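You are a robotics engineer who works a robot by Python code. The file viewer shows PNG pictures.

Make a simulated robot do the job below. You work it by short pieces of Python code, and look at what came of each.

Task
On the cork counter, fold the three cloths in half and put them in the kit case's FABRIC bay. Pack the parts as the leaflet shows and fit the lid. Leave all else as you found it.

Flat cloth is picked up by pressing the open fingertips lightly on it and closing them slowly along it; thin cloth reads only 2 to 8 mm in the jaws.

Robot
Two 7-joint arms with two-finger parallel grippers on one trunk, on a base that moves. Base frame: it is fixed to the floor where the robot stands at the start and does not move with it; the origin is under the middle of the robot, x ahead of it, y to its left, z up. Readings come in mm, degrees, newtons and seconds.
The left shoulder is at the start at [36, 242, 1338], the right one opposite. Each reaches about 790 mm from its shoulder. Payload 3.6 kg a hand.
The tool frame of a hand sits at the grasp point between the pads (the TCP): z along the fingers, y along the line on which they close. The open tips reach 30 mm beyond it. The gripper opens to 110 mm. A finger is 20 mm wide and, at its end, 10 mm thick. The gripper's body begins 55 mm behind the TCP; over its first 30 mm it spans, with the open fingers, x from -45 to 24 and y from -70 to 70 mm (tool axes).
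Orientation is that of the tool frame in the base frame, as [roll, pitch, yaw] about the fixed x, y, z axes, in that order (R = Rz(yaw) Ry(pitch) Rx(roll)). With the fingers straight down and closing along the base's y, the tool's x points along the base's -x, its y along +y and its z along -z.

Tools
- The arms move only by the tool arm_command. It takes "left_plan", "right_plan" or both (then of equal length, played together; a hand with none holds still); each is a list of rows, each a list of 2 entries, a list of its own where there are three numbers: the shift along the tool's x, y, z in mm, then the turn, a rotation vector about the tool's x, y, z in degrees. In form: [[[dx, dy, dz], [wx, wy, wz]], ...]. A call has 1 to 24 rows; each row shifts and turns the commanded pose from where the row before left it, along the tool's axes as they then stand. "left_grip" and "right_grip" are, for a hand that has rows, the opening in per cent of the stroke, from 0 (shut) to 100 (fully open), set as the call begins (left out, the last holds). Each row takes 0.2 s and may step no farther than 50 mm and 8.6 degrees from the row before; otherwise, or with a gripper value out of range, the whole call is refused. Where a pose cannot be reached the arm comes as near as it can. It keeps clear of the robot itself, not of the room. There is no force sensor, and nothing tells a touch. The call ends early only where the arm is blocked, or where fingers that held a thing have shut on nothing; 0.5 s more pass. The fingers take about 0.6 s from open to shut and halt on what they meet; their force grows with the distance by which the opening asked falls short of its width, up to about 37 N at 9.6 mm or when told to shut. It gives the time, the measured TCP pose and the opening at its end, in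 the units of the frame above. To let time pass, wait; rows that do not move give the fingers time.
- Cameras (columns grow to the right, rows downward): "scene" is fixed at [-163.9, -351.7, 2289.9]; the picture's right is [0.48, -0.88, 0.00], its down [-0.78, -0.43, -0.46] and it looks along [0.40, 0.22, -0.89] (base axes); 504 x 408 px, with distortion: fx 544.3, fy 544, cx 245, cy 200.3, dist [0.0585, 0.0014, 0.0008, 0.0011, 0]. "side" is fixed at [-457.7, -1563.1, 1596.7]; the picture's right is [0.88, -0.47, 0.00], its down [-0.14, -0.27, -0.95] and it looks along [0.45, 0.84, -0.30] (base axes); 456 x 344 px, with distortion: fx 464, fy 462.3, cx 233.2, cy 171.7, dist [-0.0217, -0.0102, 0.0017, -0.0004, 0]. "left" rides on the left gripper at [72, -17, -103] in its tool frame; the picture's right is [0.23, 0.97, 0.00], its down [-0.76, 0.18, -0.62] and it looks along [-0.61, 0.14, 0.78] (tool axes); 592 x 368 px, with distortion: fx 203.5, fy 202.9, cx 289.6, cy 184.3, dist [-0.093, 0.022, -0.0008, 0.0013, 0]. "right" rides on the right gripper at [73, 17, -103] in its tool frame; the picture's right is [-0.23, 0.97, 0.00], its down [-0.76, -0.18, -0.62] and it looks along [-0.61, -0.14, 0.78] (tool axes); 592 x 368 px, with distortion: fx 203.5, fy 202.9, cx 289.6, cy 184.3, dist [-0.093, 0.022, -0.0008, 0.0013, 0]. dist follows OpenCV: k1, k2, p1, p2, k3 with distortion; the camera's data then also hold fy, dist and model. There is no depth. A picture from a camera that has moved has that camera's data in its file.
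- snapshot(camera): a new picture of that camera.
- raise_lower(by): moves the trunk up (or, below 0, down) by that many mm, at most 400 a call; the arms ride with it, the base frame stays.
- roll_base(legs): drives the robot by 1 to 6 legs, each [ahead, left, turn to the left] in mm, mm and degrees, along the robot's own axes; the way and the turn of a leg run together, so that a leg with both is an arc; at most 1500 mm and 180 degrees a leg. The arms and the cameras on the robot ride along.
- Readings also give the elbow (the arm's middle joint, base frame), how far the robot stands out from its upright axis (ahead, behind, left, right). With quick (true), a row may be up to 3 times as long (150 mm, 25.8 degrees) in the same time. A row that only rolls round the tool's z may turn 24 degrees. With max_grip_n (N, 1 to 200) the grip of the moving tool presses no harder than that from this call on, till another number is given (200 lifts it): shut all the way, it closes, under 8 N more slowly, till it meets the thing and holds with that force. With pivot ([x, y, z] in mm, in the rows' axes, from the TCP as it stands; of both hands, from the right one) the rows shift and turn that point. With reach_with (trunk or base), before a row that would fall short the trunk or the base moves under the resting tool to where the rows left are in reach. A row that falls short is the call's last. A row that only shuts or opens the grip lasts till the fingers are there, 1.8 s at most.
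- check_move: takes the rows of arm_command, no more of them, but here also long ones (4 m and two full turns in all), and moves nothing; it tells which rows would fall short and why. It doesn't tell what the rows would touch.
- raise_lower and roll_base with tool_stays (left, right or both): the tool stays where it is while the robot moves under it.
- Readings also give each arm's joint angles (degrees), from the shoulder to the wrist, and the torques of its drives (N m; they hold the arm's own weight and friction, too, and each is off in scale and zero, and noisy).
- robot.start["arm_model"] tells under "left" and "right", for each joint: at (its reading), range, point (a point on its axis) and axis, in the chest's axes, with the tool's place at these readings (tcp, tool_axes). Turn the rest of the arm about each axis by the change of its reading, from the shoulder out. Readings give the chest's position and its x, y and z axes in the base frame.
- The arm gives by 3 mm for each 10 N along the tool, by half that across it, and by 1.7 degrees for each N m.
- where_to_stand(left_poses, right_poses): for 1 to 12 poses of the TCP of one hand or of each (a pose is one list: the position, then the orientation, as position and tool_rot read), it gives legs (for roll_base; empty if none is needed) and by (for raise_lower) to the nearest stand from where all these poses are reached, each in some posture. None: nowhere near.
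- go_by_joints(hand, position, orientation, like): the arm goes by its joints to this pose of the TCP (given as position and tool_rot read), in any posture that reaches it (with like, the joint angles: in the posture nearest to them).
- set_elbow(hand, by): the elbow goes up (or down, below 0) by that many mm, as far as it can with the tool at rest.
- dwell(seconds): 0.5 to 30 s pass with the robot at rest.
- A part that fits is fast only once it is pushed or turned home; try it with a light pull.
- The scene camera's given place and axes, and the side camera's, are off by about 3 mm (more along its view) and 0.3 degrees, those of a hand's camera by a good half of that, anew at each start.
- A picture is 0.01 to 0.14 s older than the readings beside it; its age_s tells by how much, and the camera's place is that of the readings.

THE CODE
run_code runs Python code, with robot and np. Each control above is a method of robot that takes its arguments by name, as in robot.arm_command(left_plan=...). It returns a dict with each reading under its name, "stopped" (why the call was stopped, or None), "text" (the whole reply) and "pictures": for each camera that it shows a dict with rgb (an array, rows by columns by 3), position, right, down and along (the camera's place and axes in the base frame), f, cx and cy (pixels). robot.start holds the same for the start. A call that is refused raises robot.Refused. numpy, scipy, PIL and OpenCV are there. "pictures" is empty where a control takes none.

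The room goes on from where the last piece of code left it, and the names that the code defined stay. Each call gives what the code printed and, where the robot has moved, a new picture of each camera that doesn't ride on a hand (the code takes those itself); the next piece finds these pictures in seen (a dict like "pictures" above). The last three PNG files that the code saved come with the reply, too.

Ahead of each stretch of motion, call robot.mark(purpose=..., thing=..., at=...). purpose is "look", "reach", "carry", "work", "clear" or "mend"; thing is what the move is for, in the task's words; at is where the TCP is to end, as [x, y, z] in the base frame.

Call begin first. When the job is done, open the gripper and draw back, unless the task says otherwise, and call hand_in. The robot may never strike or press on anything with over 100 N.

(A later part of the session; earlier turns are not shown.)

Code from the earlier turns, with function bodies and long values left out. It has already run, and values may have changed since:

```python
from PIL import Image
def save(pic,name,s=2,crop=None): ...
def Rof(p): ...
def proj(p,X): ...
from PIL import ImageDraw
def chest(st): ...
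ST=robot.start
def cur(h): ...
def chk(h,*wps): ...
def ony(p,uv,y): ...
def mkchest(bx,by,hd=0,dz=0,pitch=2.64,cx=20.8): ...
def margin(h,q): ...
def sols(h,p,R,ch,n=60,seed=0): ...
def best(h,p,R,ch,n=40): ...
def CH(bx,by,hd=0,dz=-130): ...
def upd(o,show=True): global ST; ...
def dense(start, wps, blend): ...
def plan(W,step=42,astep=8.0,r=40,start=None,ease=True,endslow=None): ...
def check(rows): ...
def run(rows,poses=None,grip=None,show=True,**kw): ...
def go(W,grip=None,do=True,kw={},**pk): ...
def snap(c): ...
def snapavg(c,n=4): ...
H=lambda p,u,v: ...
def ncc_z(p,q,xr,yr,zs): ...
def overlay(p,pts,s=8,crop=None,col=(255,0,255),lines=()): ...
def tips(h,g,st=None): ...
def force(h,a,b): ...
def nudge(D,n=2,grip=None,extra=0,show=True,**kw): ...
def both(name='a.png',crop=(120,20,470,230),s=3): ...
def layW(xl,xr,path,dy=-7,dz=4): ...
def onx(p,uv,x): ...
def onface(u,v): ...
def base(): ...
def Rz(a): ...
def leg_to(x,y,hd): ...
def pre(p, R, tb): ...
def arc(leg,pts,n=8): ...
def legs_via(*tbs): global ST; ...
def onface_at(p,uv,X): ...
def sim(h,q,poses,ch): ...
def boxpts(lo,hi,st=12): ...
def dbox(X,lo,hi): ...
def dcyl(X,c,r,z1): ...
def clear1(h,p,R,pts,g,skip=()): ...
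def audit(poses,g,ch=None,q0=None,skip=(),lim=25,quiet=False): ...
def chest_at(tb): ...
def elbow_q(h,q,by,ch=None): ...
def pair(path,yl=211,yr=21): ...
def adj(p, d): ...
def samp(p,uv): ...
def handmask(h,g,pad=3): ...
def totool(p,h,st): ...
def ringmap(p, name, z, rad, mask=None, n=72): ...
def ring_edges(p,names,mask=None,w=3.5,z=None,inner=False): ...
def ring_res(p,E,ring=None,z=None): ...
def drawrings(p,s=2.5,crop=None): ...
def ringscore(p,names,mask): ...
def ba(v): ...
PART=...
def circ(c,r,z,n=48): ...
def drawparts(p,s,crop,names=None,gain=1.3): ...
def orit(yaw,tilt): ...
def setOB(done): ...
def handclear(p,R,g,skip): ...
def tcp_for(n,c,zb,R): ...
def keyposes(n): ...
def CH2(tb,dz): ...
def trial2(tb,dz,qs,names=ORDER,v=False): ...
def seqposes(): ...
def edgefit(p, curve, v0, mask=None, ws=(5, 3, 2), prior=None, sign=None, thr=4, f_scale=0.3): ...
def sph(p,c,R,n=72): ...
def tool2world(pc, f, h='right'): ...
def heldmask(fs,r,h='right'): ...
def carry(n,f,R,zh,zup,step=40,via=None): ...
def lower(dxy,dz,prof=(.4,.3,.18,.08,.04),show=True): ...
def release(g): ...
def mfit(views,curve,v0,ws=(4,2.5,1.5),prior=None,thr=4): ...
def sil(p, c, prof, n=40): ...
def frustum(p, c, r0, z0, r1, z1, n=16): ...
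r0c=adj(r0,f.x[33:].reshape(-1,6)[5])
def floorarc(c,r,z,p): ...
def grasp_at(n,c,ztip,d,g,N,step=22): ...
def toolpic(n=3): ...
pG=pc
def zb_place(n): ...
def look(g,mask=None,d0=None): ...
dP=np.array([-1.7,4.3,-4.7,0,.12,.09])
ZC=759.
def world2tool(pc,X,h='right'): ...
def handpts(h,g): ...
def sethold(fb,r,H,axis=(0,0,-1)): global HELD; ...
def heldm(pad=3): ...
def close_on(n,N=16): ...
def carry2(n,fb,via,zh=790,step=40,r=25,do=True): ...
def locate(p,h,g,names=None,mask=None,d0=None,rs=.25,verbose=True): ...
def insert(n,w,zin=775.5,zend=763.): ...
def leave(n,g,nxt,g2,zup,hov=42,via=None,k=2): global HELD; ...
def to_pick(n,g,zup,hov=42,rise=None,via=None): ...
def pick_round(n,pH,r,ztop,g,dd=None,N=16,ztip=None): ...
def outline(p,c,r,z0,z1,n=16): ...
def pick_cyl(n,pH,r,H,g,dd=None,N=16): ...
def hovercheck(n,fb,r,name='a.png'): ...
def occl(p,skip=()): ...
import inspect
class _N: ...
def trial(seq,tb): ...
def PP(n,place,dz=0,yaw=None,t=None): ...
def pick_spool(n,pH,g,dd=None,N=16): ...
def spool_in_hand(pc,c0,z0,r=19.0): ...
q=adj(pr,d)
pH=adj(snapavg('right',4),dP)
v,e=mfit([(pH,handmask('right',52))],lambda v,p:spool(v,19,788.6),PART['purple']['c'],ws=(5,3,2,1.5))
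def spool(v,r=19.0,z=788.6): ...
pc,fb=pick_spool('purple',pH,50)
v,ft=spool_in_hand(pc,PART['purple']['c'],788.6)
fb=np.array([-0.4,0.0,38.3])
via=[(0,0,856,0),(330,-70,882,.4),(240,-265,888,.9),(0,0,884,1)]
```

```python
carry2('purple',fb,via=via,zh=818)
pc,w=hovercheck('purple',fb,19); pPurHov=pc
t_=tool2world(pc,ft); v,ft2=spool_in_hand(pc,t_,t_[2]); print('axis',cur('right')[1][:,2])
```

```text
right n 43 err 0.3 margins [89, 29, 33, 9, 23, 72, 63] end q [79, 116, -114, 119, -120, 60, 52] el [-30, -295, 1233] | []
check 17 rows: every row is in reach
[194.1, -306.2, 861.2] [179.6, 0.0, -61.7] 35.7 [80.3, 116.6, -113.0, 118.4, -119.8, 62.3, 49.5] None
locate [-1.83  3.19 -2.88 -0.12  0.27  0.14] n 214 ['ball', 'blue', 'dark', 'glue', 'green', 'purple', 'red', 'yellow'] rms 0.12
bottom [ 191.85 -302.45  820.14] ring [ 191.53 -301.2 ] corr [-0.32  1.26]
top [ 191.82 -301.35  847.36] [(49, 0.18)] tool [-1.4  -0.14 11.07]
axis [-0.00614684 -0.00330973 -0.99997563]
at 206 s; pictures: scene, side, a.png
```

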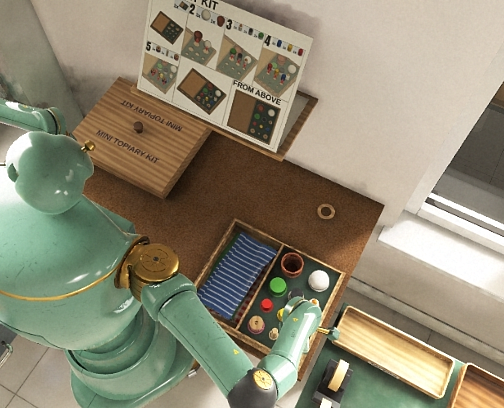

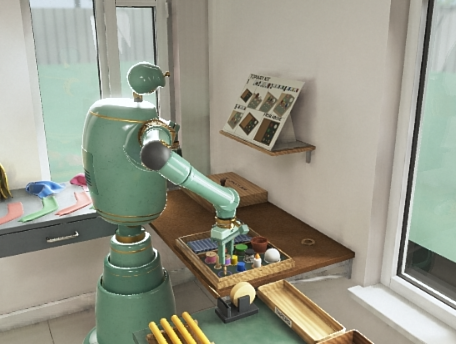

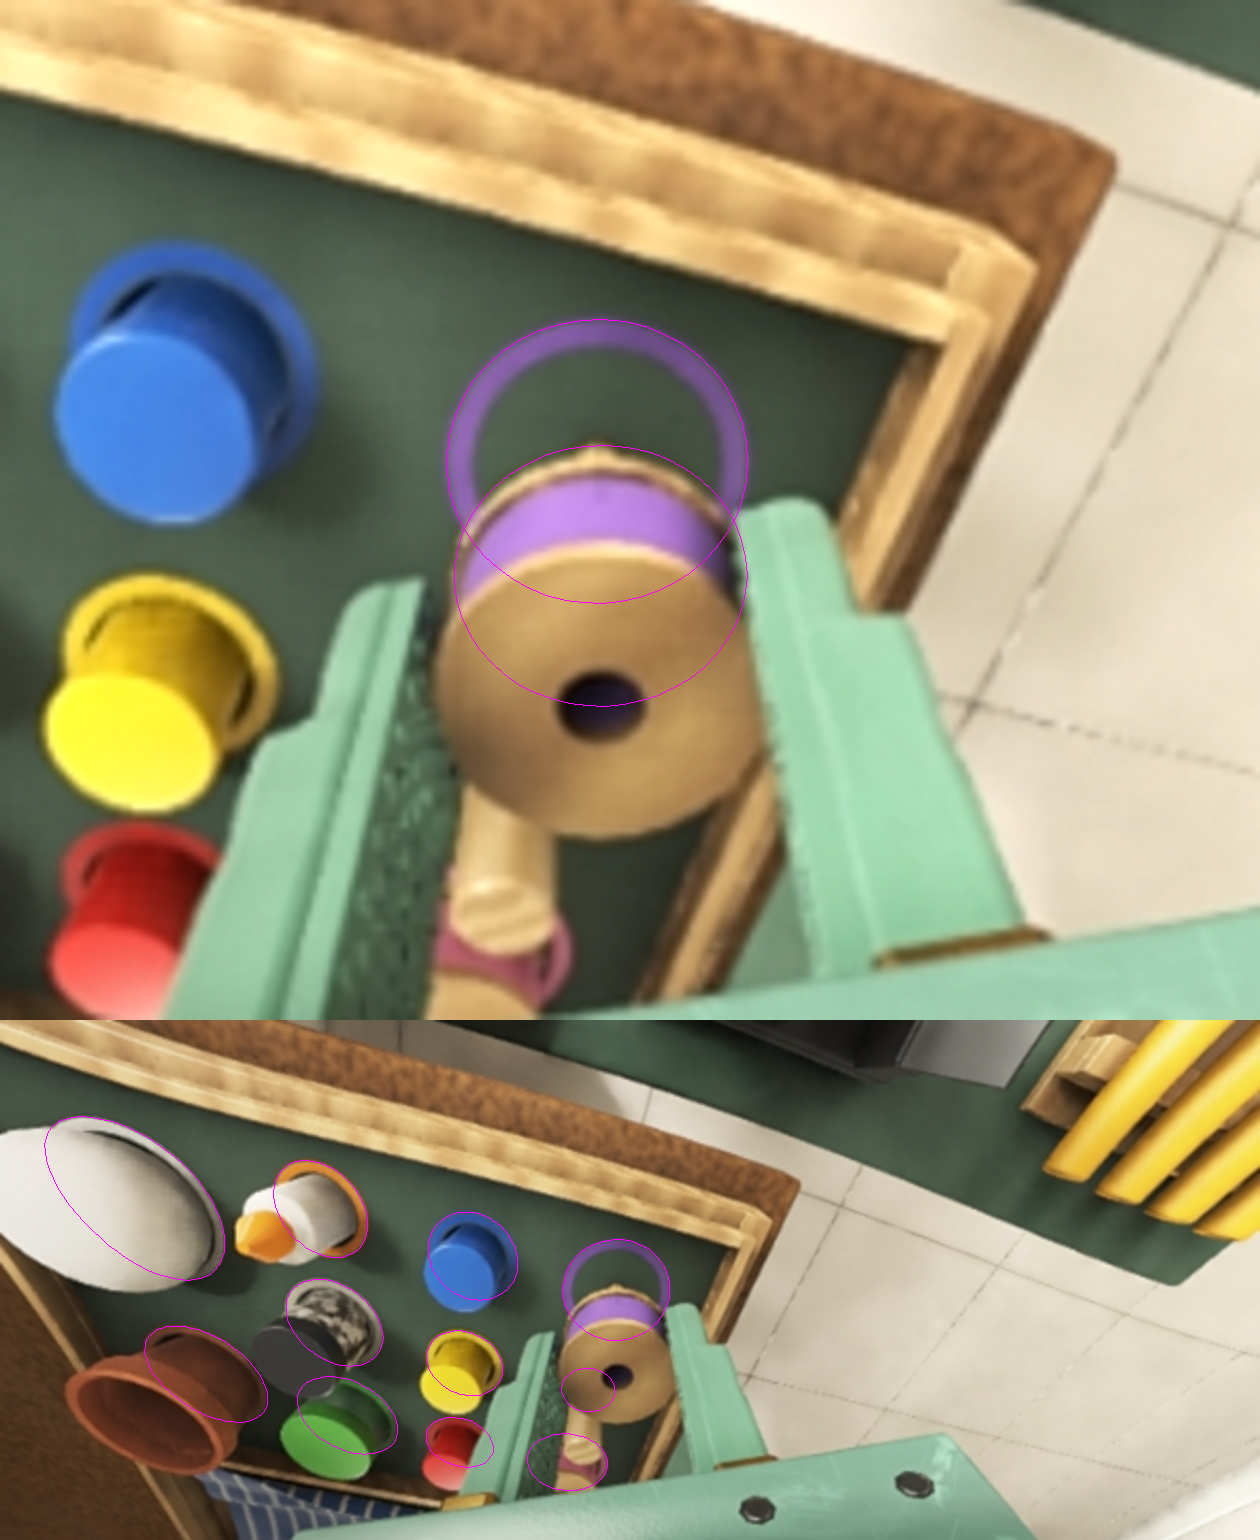

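```python
dd_=np.r_[-1.83,3.19,-2.88,-.12,.27,.14]
mv=lower((-0.3,1.2),803-w[2],prof=(.2,.25,.27,.28))
p=adj(snapavg('right',3),dd_); t_=tool2world(p,ft2); v,ft3=spool_in_hand(p,t_,t_[2])
if mv[2]<803-w[2]+1.8 and abs(ft3[2]-ft2[2])<3:
    lower((0,0),779.3-803,prof=(.42,.33,.18,.07))
p=snapavg('right',4); d,E=locate(p,'right',35.7,mask=heldm(2)|occl(p,skip=['purple']),d0=dd_); p=adj(p,d); pPurLow=p
t_=tool2world(p,ft2); v,ft3=spool_in_hand(p,t_,t_[2]); print(tool2world(p,[-1,-0.1,38.3]))
save(p,'a.png',6,(190,50,400,220))
```

```text
asked [ -0.3   1.2 -17.1] moved [  0.2   1.6 -16.6] at [194.3, -304.6, 844.6] [179.6, 0.0, -61.8] gap 35.7 dF [ 0.6 -1.1  1.4]
top [ 192.32 -301.22  832.49] [(49, 0.19)] tool [-0.01  0.05  9.22]
asked [  0.    0.  -23.7] moved [  0.   -0.5 -23.8] at [194.3, -305.1, 820.8] [179.6, 0.0, -61.8] gap 35.7 dF [-1.1  0.8  0.5]
locate [-1.79  3.4  -2.66 -0.19  0.26  0.26] n 173 ['blue', 'dark', 'dowel', 'glue', 'green', 'red', 'yellow'] rms 0.13
top [ 192.91 -303.52  811.2 ] [(49, 0.23)] tool [1.96 0.54 6.93]
[ 191.69487855 -300.85083946  779.82387805]
at 208 s; pictures: scene, side, a.png
```

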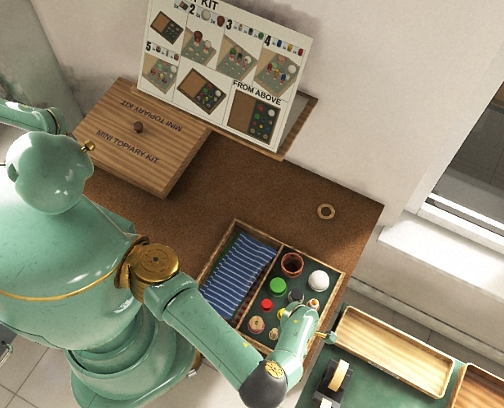

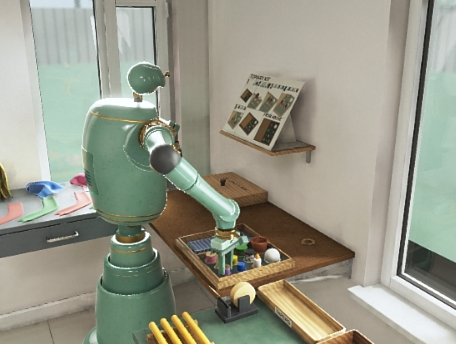

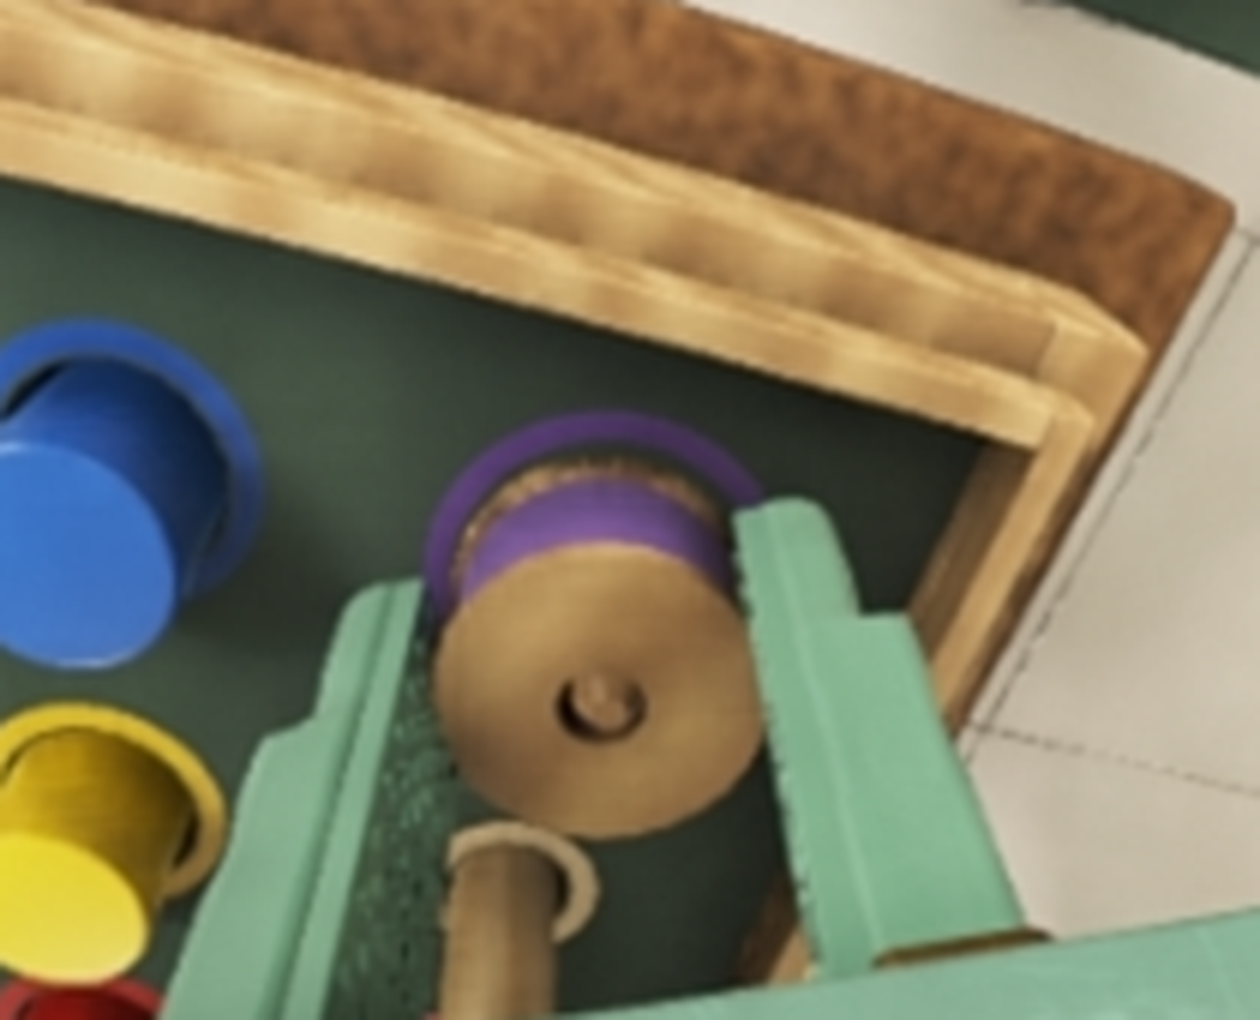

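```python
pics={k:v for k,v in globals().items() if isinstance(v,dict) and 'rgb' in v and 'position' in v}
for k,v in pics.items(): print(k,v['rgb'].shape[:2],np.round(v['position']),np.round(v['along'],2))
print({k:v for k,v in ST.items() if k not in('pictures','text')})
scL=snapavg('scene',8); sdL=snapavg('side',8)
save(scL,'a.png',7,(60,65,225,210)); save(sdL,'b.png',8,(165,160,305,300))
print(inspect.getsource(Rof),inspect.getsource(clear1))
```

```text
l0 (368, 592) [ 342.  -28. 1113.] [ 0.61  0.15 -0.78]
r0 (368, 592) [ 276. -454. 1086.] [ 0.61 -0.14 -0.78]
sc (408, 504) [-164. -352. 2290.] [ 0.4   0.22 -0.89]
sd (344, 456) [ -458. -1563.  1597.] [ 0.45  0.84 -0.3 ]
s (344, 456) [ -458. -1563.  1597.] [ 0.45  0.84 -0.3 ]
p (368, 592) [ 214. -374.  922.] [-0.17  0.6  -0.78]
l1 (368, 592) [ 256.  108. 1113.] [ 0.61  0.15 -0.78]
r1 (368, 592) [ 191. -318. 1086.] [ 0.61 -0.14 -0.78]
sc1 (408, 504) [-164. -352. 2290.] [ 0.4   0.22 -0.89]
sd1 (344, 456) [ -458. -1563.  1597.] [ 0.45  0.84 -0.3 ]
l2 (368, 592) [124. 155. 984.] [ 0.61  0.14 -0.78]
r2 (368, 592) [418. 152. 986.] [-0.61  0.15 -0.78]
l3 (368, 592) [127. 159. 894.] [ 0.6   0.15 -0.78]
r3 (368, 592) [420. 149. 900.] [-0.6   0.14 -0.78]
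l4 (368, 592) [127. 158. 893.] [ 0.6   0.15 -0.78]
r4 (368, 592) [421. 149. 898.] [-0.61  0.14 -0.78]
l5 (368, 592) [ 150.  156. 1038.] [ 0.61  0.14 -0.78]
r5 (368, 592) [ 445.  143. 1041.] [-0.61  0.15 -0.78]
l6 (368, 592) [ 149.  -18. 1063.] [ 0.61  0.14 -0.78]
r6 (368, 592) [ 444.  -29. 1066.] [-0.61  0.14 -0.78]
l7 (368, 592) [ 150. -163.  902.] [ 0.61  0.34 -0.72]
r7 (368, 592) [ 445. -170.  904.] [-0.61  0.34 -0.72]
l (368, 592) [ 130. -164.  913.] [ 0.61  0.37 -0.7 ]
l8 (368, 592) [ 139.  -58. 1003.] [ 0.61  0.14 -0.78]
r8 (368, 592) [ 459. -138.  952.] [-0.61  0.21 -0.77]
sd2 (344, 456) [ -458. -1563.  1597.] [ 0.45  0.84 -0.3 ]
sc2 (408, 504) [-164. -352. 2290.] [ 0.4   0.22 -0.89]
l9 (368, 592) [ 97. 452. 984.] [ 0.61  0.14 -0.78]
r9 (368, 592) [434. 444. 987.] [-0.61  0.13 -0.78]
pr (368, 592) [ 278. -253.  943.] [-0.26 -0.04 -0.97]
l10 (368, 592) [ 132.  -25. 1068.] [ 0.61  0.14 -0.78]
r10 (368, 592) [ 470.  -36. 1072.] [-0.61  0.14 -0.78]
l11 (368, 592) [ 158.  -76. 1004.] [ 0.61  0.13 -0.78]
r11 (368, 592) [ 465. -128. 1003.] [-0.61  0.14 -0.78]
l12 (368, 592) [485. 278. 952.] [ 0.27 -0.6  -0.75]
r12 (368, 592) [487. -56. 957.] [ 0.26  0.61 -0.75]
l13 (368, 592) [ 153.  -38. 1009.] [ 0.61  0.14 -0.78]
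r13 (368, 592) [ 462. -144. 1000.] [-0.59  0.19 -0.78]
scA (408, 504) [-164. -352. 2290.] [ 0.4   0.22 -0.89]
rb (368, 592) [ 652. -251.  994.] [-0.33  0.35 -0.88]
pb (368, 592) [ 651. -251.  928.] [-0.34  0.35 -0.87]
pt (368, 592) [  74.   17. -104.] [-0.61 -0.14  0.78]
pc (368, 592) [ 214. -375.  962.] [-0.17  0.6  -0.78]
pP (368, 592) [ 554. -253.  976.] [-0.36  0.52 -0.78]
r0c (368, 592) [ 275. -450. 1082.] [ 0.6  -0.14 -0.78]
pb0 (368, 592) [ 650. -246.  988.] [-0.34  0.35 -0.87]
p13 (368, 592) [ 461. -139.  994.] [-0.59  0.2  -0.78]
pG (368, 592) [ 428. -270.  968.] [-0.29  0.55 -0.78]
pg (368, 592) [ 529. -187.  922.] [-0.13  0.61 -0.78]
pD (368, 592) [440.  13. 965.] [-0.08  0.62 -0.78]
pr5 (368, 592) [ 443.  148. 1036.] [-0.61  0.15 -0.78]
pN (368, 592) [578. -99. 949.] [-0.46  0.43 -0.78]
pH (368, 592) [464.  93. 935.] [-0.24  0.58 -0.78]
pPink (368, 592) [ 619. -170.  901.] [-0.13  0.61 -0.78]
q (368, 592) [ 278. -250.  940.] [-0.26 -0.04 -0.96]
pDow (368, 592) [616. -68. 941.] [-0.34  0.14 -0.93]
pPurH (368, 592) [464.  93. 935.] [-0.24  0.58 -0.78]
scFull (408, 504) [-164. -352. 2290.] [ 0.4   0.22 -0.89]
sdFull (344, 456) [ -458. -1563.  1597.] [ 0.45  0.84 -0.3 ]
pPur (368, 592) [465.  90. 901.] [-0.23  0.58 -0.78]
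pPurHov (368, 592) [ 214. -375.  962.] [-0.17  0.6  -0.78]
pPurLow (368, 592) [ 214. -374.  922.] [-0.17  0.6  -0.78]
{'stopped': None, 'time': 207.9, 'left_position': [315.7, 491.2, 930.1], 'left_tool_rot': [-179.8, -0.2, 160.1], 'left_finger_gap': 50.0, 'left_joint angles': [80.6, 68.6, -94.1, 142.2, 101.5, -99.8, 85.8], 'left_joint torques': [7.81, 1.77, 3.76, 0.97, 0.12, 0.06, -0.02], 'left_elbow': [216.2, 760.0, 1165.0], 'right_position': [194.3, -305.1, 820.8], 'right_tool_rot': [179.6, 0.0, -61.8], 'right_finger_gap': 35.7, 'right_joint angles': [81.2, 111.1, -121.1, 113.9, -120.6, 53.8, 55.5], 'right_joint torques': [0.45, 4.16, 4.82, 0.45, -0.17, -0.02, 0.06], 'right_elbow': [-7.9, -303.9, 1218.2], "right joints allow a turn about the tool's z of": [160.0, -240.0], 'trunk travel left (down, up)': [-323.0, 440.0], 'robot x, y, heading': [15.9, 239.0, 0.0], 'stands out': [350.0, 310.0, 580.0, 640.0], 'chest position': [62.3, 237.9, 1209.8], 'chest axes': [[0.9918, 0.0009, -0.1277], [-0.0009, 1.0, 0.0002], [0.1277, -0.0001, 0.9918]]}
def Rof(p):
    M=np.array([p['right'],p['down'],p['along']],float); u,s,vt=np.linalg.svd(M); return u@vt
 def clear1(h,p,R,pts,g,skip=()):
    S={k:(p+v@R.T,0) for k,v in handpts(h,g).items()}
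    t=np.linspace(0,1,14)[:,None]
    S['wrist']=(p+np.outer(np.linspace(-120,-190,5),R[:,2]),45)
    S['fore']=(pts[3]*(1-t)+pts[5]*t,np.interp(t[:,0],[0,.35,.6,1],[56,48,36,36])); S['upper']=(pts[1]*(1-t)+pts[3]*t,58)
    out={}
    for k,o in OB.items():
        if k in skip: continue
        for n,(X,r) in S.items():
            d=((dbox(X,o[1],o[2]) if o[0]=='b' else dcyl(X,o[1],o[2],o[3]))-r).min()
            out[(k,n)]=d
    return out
at 208 s; pictures: a.png, b.png
```

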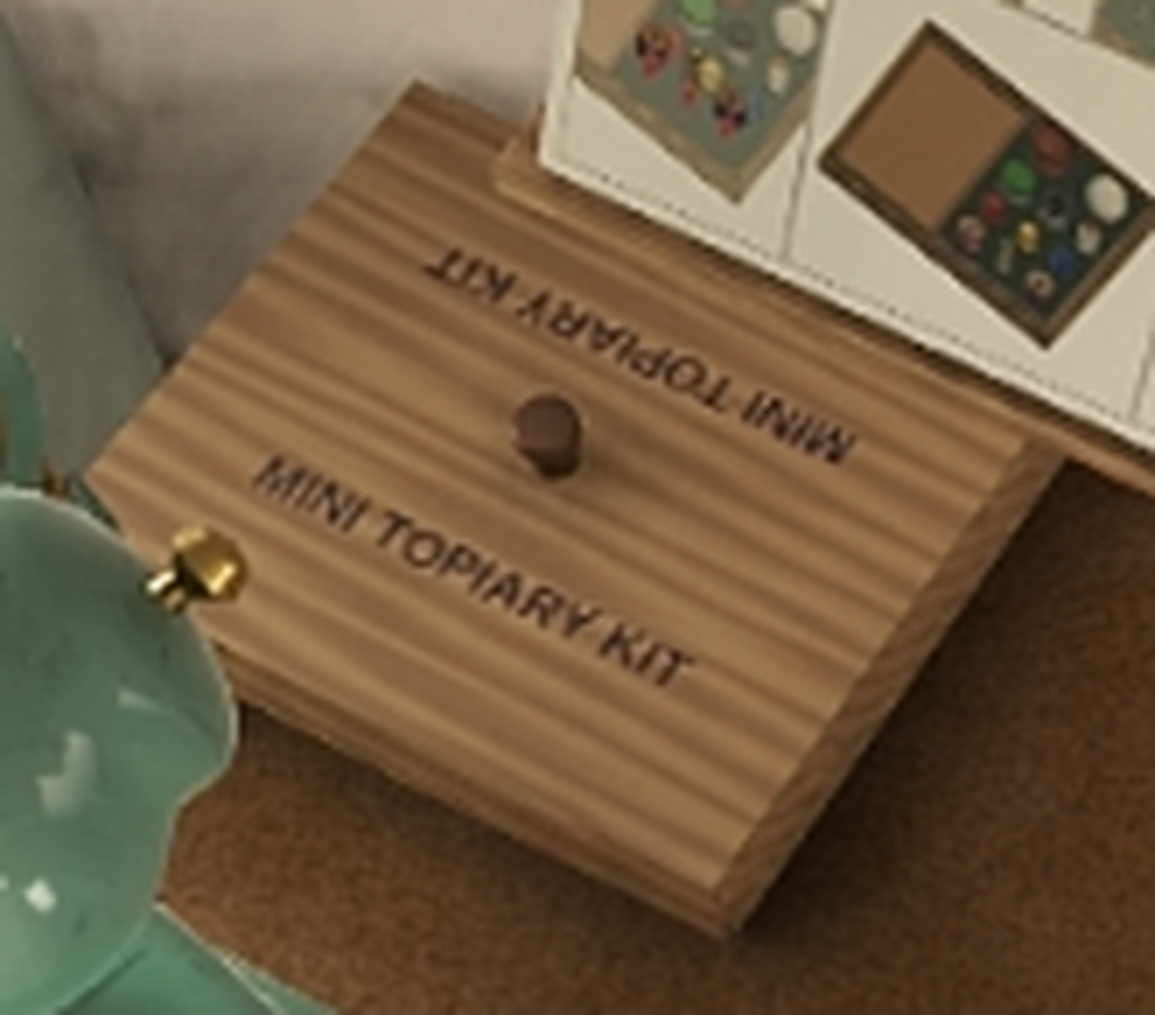

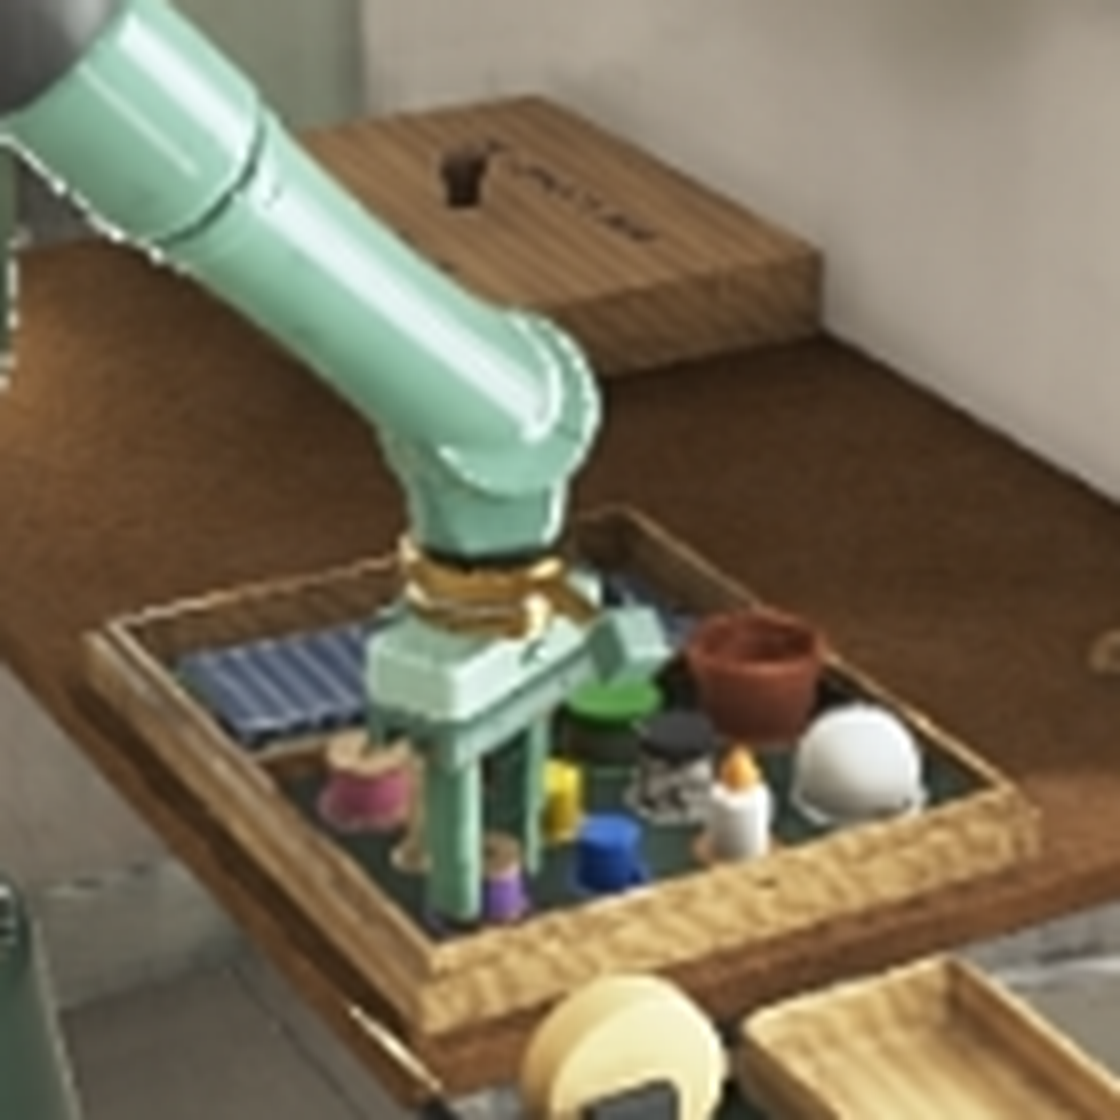

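```python
def rect(x0,x1,y0,y1,z,n=30):
    t=np.linspace(0,1,n)[:,None]; C=np.array([[x0,y0,z],[x1,y0,z],[x1,y1,z],[x0,y1,z]],float)
    return [C[i]*(1-t)+C[(i+1)%4]*t for i in range(4)]
def vis(p,Ls):
    out=[]
    for L in Ls:
        c=(L-p['position'])@Rof(p).T; ok=(c[:,2]>10)&((c[:,0]**2+c[:,1]**2)/np.maximum(c[:,2],1)**2<4)
        if ok.sum()>1: out.append(L[ok])
    return out
def rim(x0=139,x1=455,y0=-348,y1=21,zl=781,zt=792,a=8,b=14):
    return rect(x0,x1,y0,y1,ZC)+rect(x0,x1,y0,y1,zl)+rect(x0+a,x1-a,y0+a,y1-a,zt)+rect(x0+b,x1-b,y0+b,y1-b,zt)
A=overlay(pPurLow,[],9,(300,60,420,180)); B=overlay(pPurHov,[],9,(290,50,410,170))
Image.fromarray(np.hstack([np.array(A),np.array(B)])).resize((1600,800)).save('a.png')
overlay(pPurHov,[],2.6,(0,0,500,260),lines=vis(pPurHov,rim())).save('b.png')
overlay(q,[],2.3,(0,0,592,300),lines=vis(q,rim())).save('c.png')
```

```text
at 208 s; pictures: a.png, b.png, c.png
```

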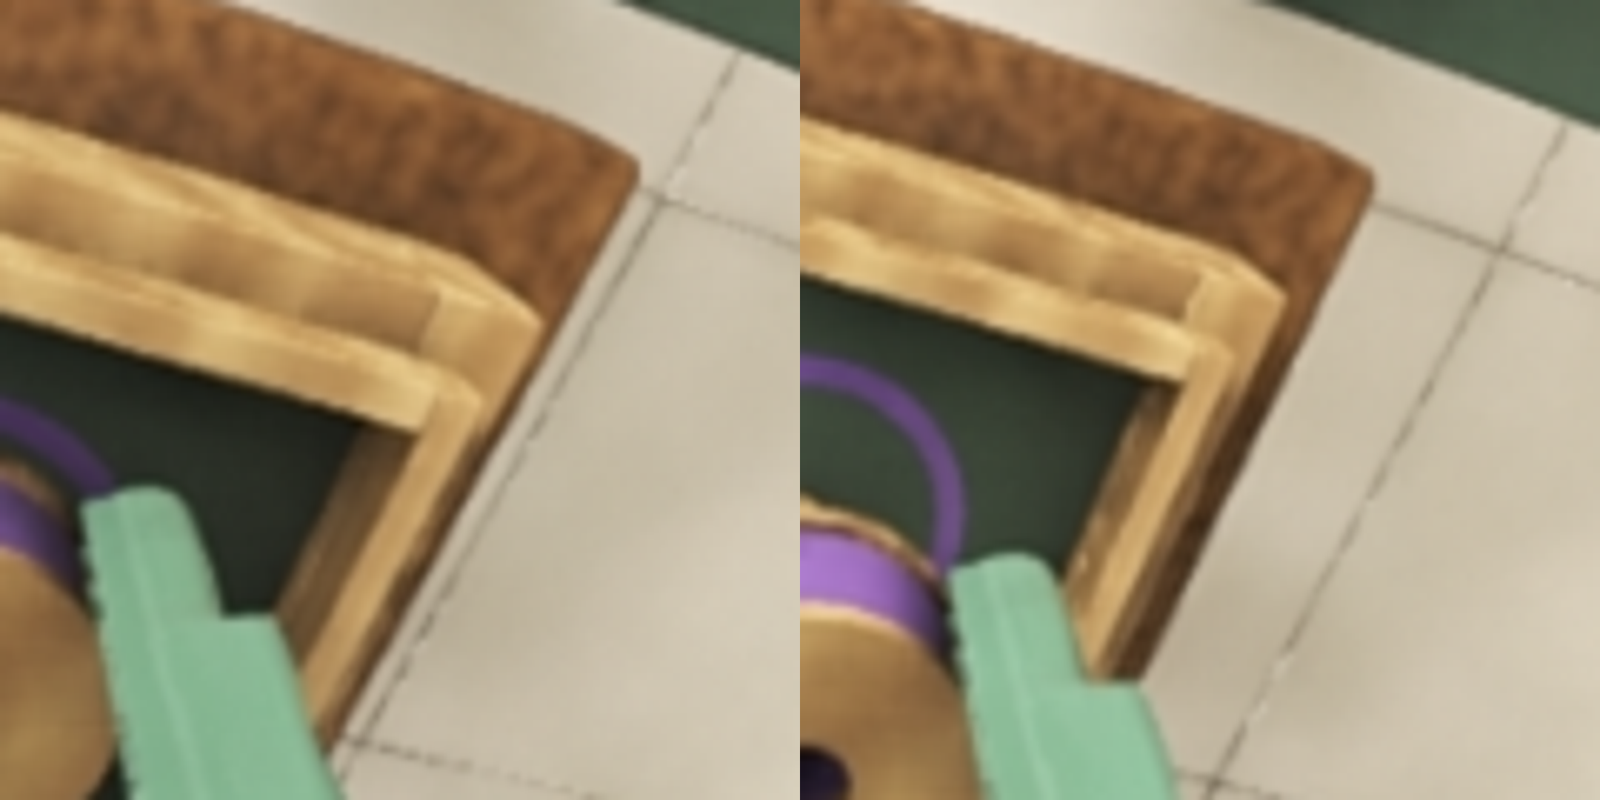

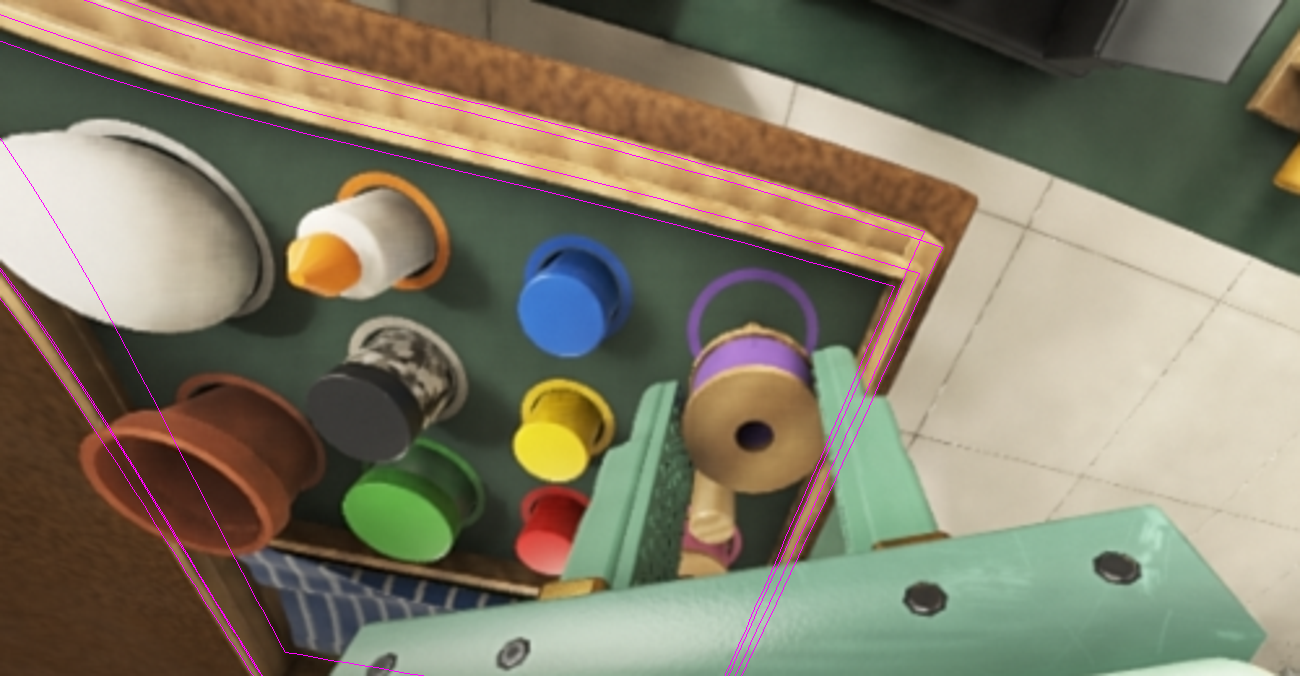

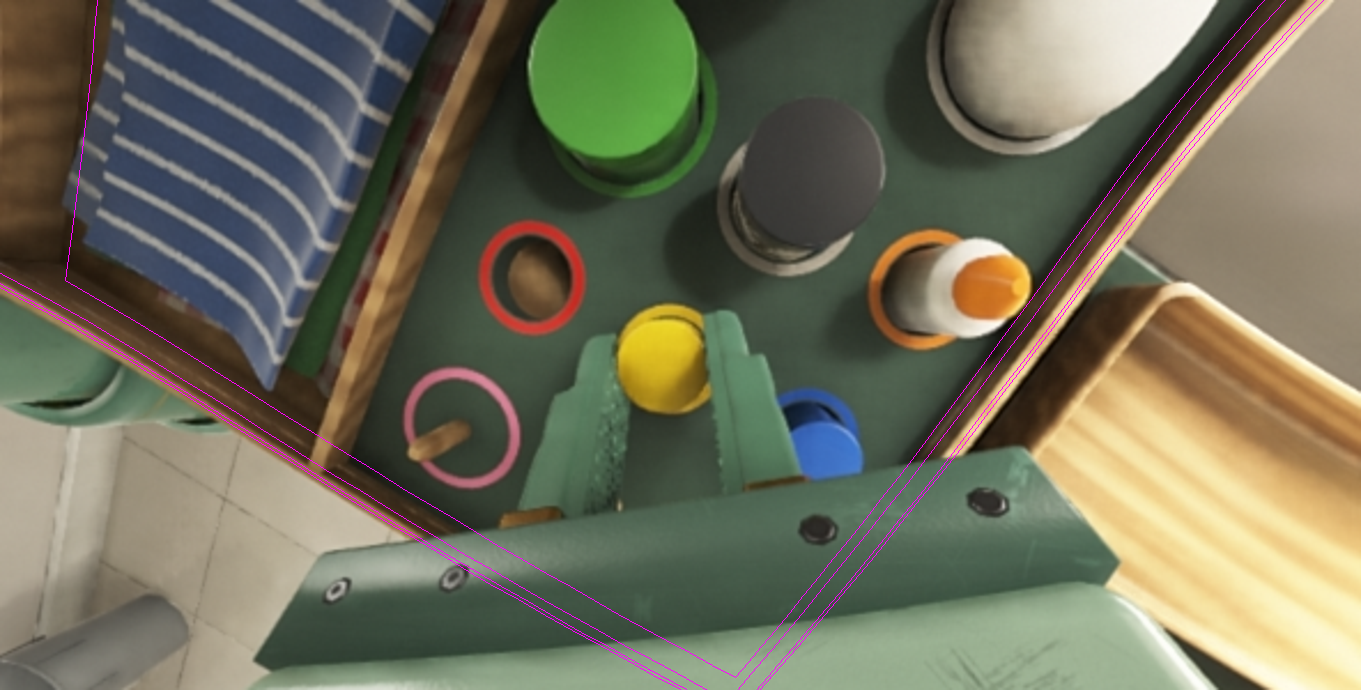

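```python
def sheet(names,name,cols=2,crop=(0,0,592,270),s=1.3,gam=.8):
    ims=[]
    for k in names:
        a=pics[k]['rgb'][crop[1]:crop[3],crop[0]:crop[2]]; a=(255*(a/255.)**gam).astype('u1'); I=Image.fromarray(a).resize((int(a.shape[1]*s),int(a.shape[0]*s)),Image.BICUBIC); ImageDraw.Draw(I).text((3,3),k,fill=(255,255,0)); ims.append(np.array(I))
    while len(ims)%cols: ims.append(ims[0]*0)
    Image.fromarray(np.vstack([np.hstack(ims[i:i+cols]) for i in range(0,len(ims),cols)])).save(name)
sheet(['l7','r7','l','r8','l13','p13','pG','r0c'],'a.png')
sheet(['l12','r12','l9','r9','l1','l0','pD','pr5'],'b.png')
pl=snapavg('left',6); save(pl,'c.png',2.2)
```

```text
at 208 s; pictures: a.png, b.png, c.png
```

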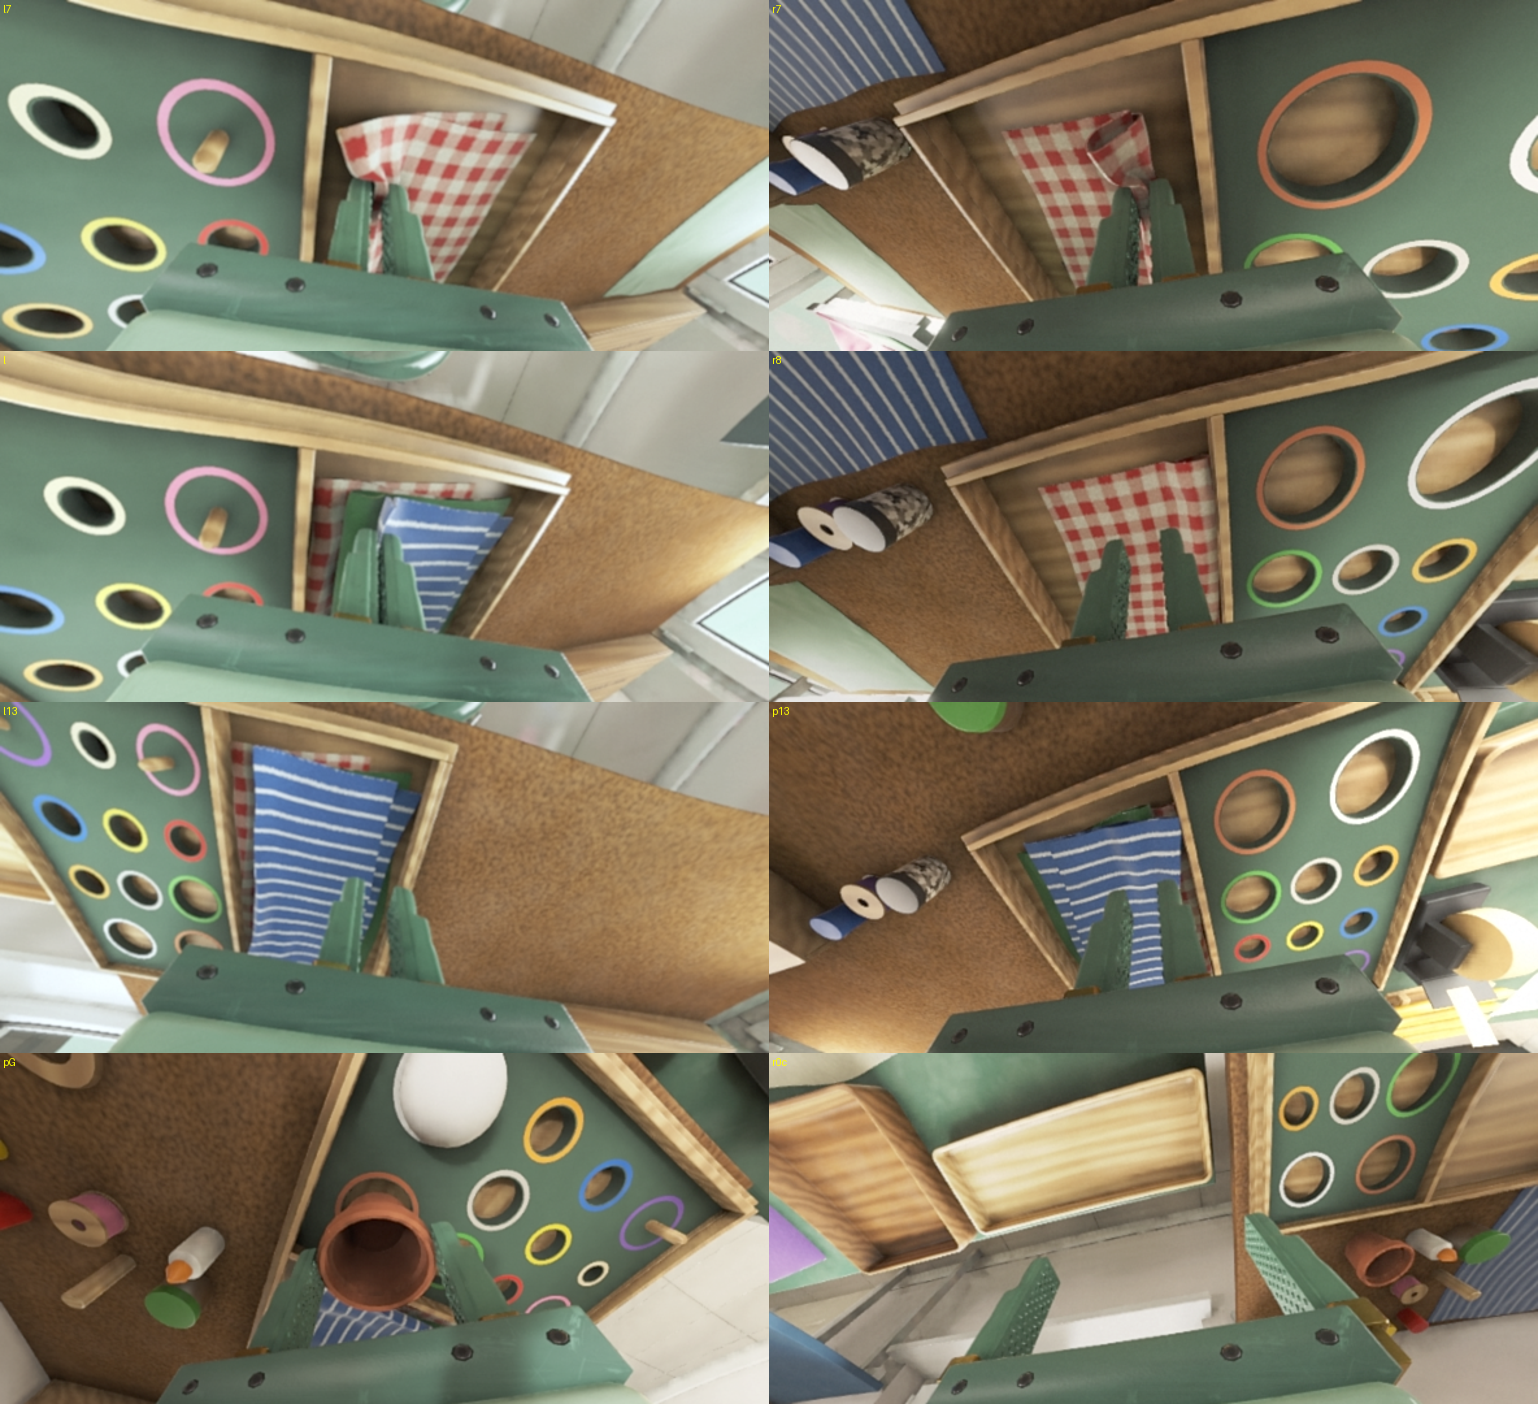

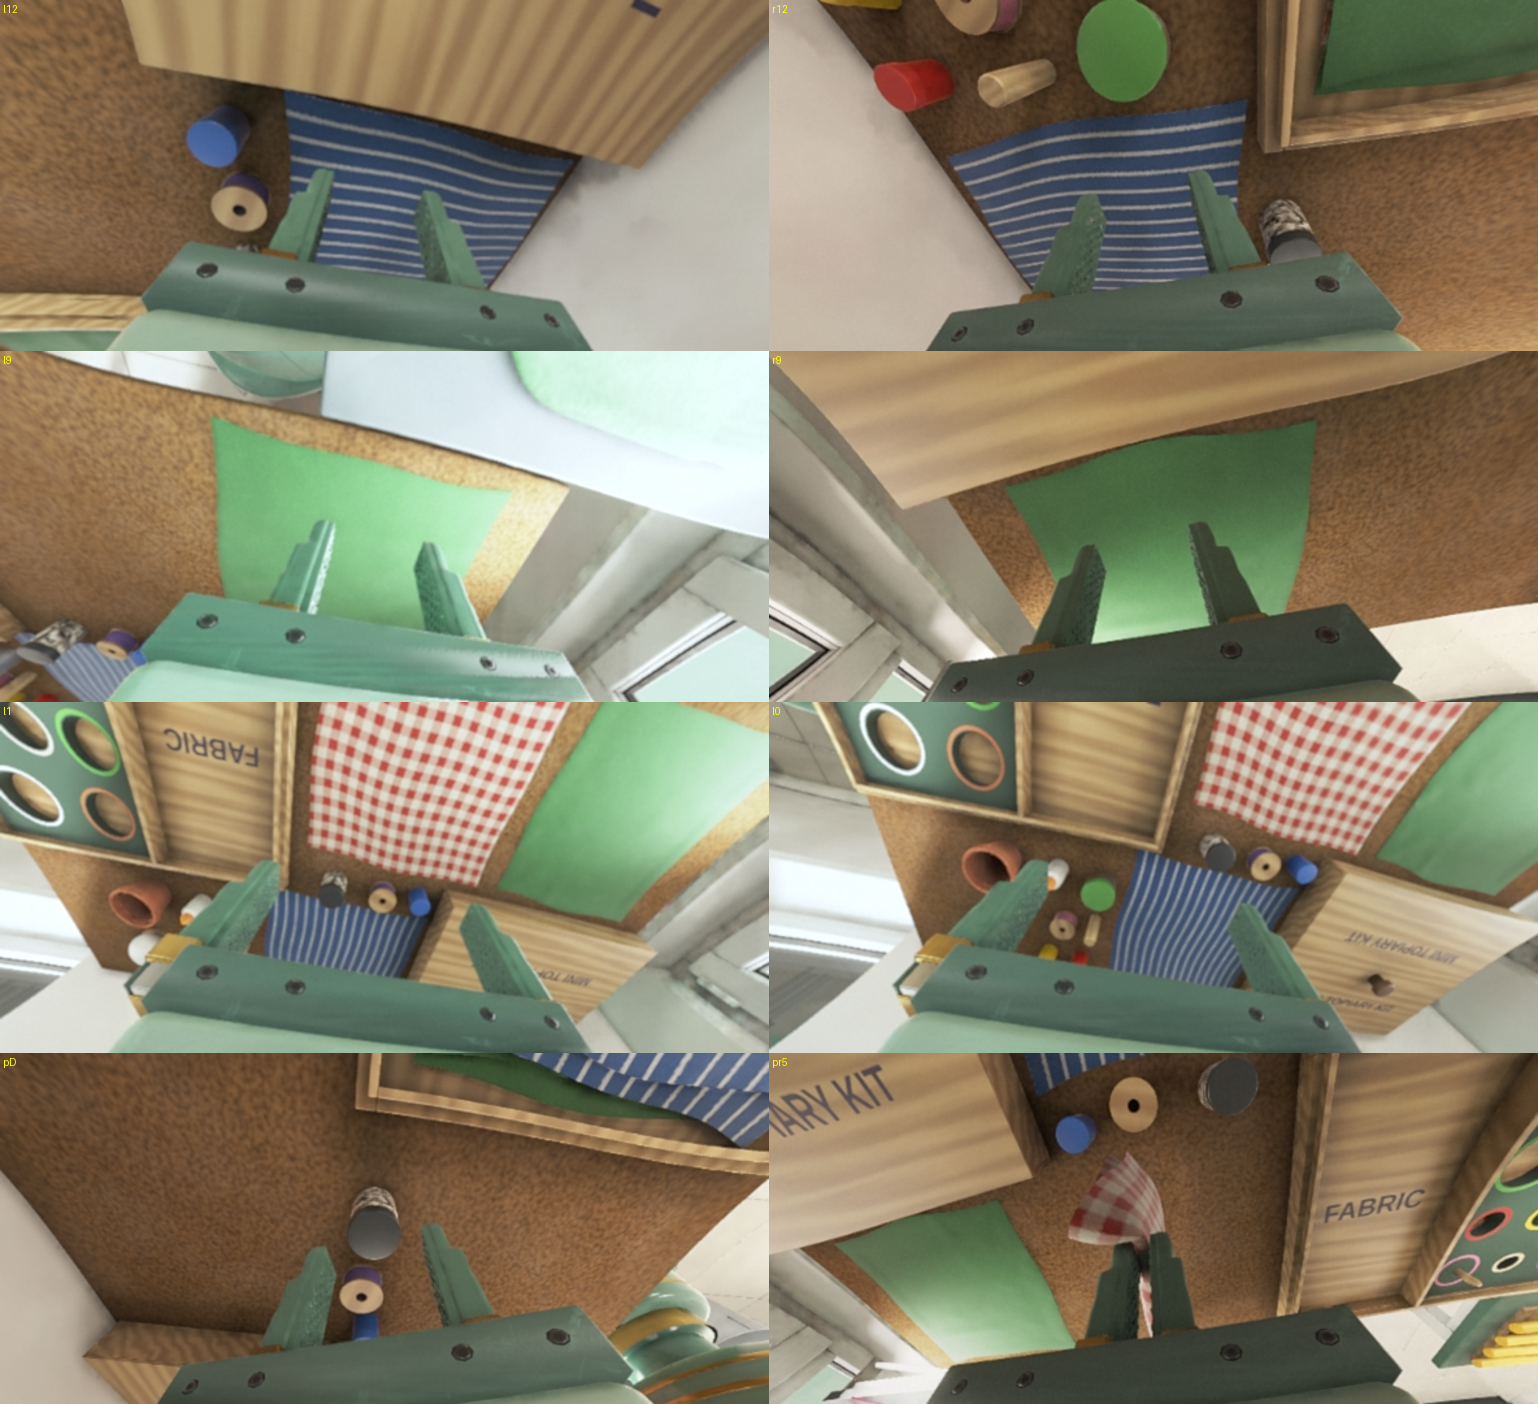

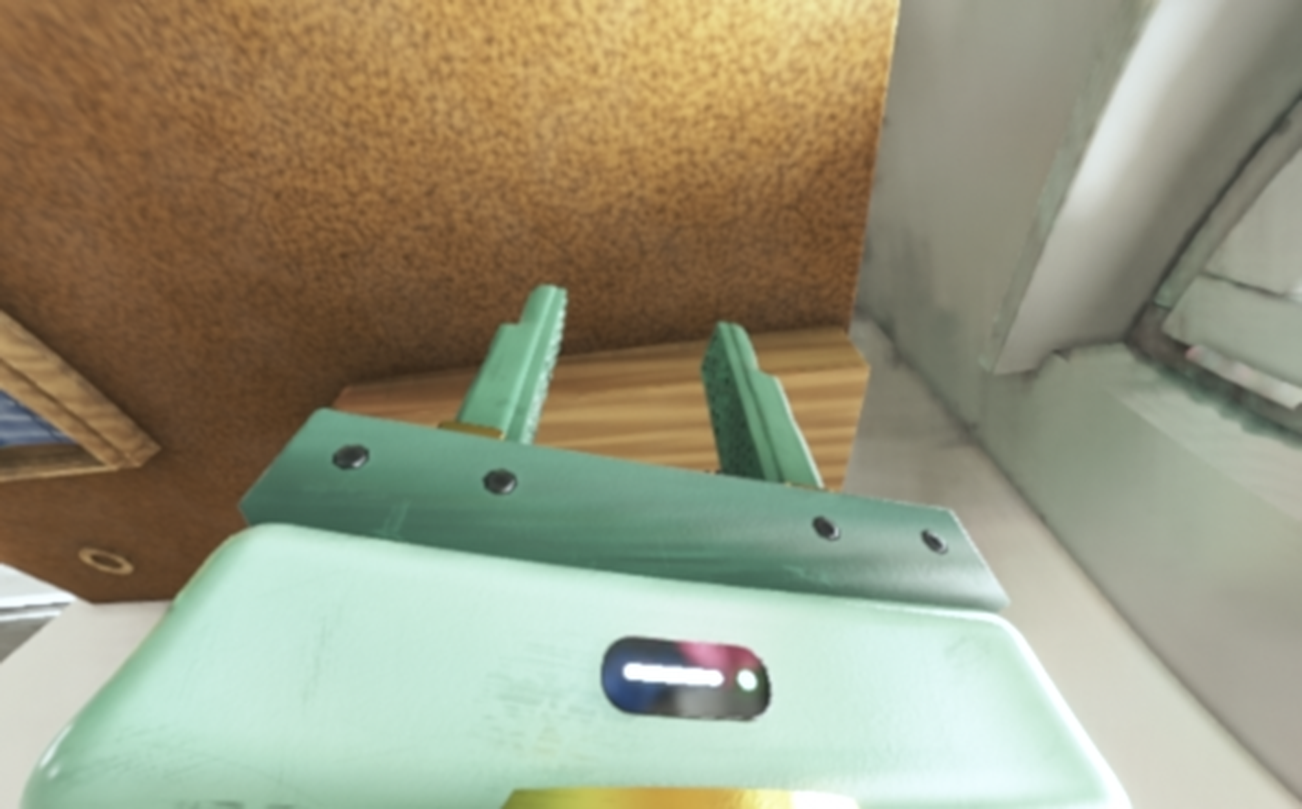

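```python
V={}
for k,h,g,d0 in (('l7','left',10,[-2,3,5.7,0,0,-.9]),('l','left',10,[-2,3,5.7,0,0,-.9]),('l13','left',30,[-2,3,5.7,0,0,-.9]),('r7','right',12,[-1.7,4.2,-4,0,.1,.1]),('r8','right',35,[-1.7,4.2,-4,0,.1,.1]),('r13','right',35,[-1.7,4.2,-4,0,.1,.1])):
    d,E=locate(pics[k],h,g,d0=np.array(d0,float)); V[k]=adj(pics[k],d)
V['pG']=pG; V['low']=pPurLow; V['hov']=pPurHov; V['q']=q; V['r0c']=r0c
def zoomat(p,X,hw=24,s=12,lines=(),pts=(),gam=.85):
    u=proj(p,[X])[0]; H_,W_=p['rgb'].shape[:2]; x0=int(np.clip(u[0]-hw,0,W_-2*hw)); y0=int(np.clip(u[1]-hw,0,H_-2*hw)); q_=dict(p); q_['rgb']=(255*(p['rgb']/255.)**gam).astype('u1')
    I=overlay(q_,pts,s,(x0,y0,x0+2*hw,y0+2*hw),lines=vis(p,lines)); ImageDraw.Draw(I).text((3,3),f'{x0},{y0}',fill=(255,255,0)); return np.array(I)
def grid(ims,cols,name):
    while len(ims)%cols: ims.append(ims[0]*0)
    Image.fromarray(np.vstack([np.hstack(ims[i:i+cols]) for i in range(0,len(ims),cols)])).save(name)
NL=(143,17,787);FL=(451,17,787);NR=(143,-344,787);FR=(451,-344,787)
CZ=[('l7',NL),('l',NL),('l13',NL),('r7',FL),('r8',FL),('r13',FL),('low',NR),('hov',NR),('pG',NR)]
grid([zoomat(V[k],X,20,12) for k,X in CZ],3,'a.png')
```

```text
locate [-6.01  1.12  5.43 -0.16  0.63 -0.85] n 238 ['blue', 'dowel', 'glue', 'pink', 'red', 'yellow'] rms 0.11
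locate [-5.12  1.38  5.9  -0.24  0.5  -0.87] n 244 ['blue', 'dowel', 'glue', 'pink', 'red', 'yellow'] rms 0.1
locate [-1.8   3.49  5.68 -0.27  0.15 -0.95] n 584 ['ball', 'blue', 'dark', 'dowel', 'glue', 'green', 'pink', 'pot', 'purple', 'red', 'yellow'] rms 0.14
locate [-1.68  5.04 -5.93  0.11  0.29  0.08] n 164 ['ball', 'blue', 'dark', 'glue', 'green', 'pot'] rms 0.12
locate [-1.85  5.1  -5.7   0.1   0.16  0.11] n 282 ['ball', 'blue', 'dark', 'glue', 'green', 'pot'] rms 0.09
locate [-1.79  4.96 -5.32  0.15  0.15  0.1 ] n 453 ['ball', 'blue', 'dark', 'glue', 'green', 'pot', 'red', 'yellow'] rms 0.11
at 208 s; pictures: a.png
```

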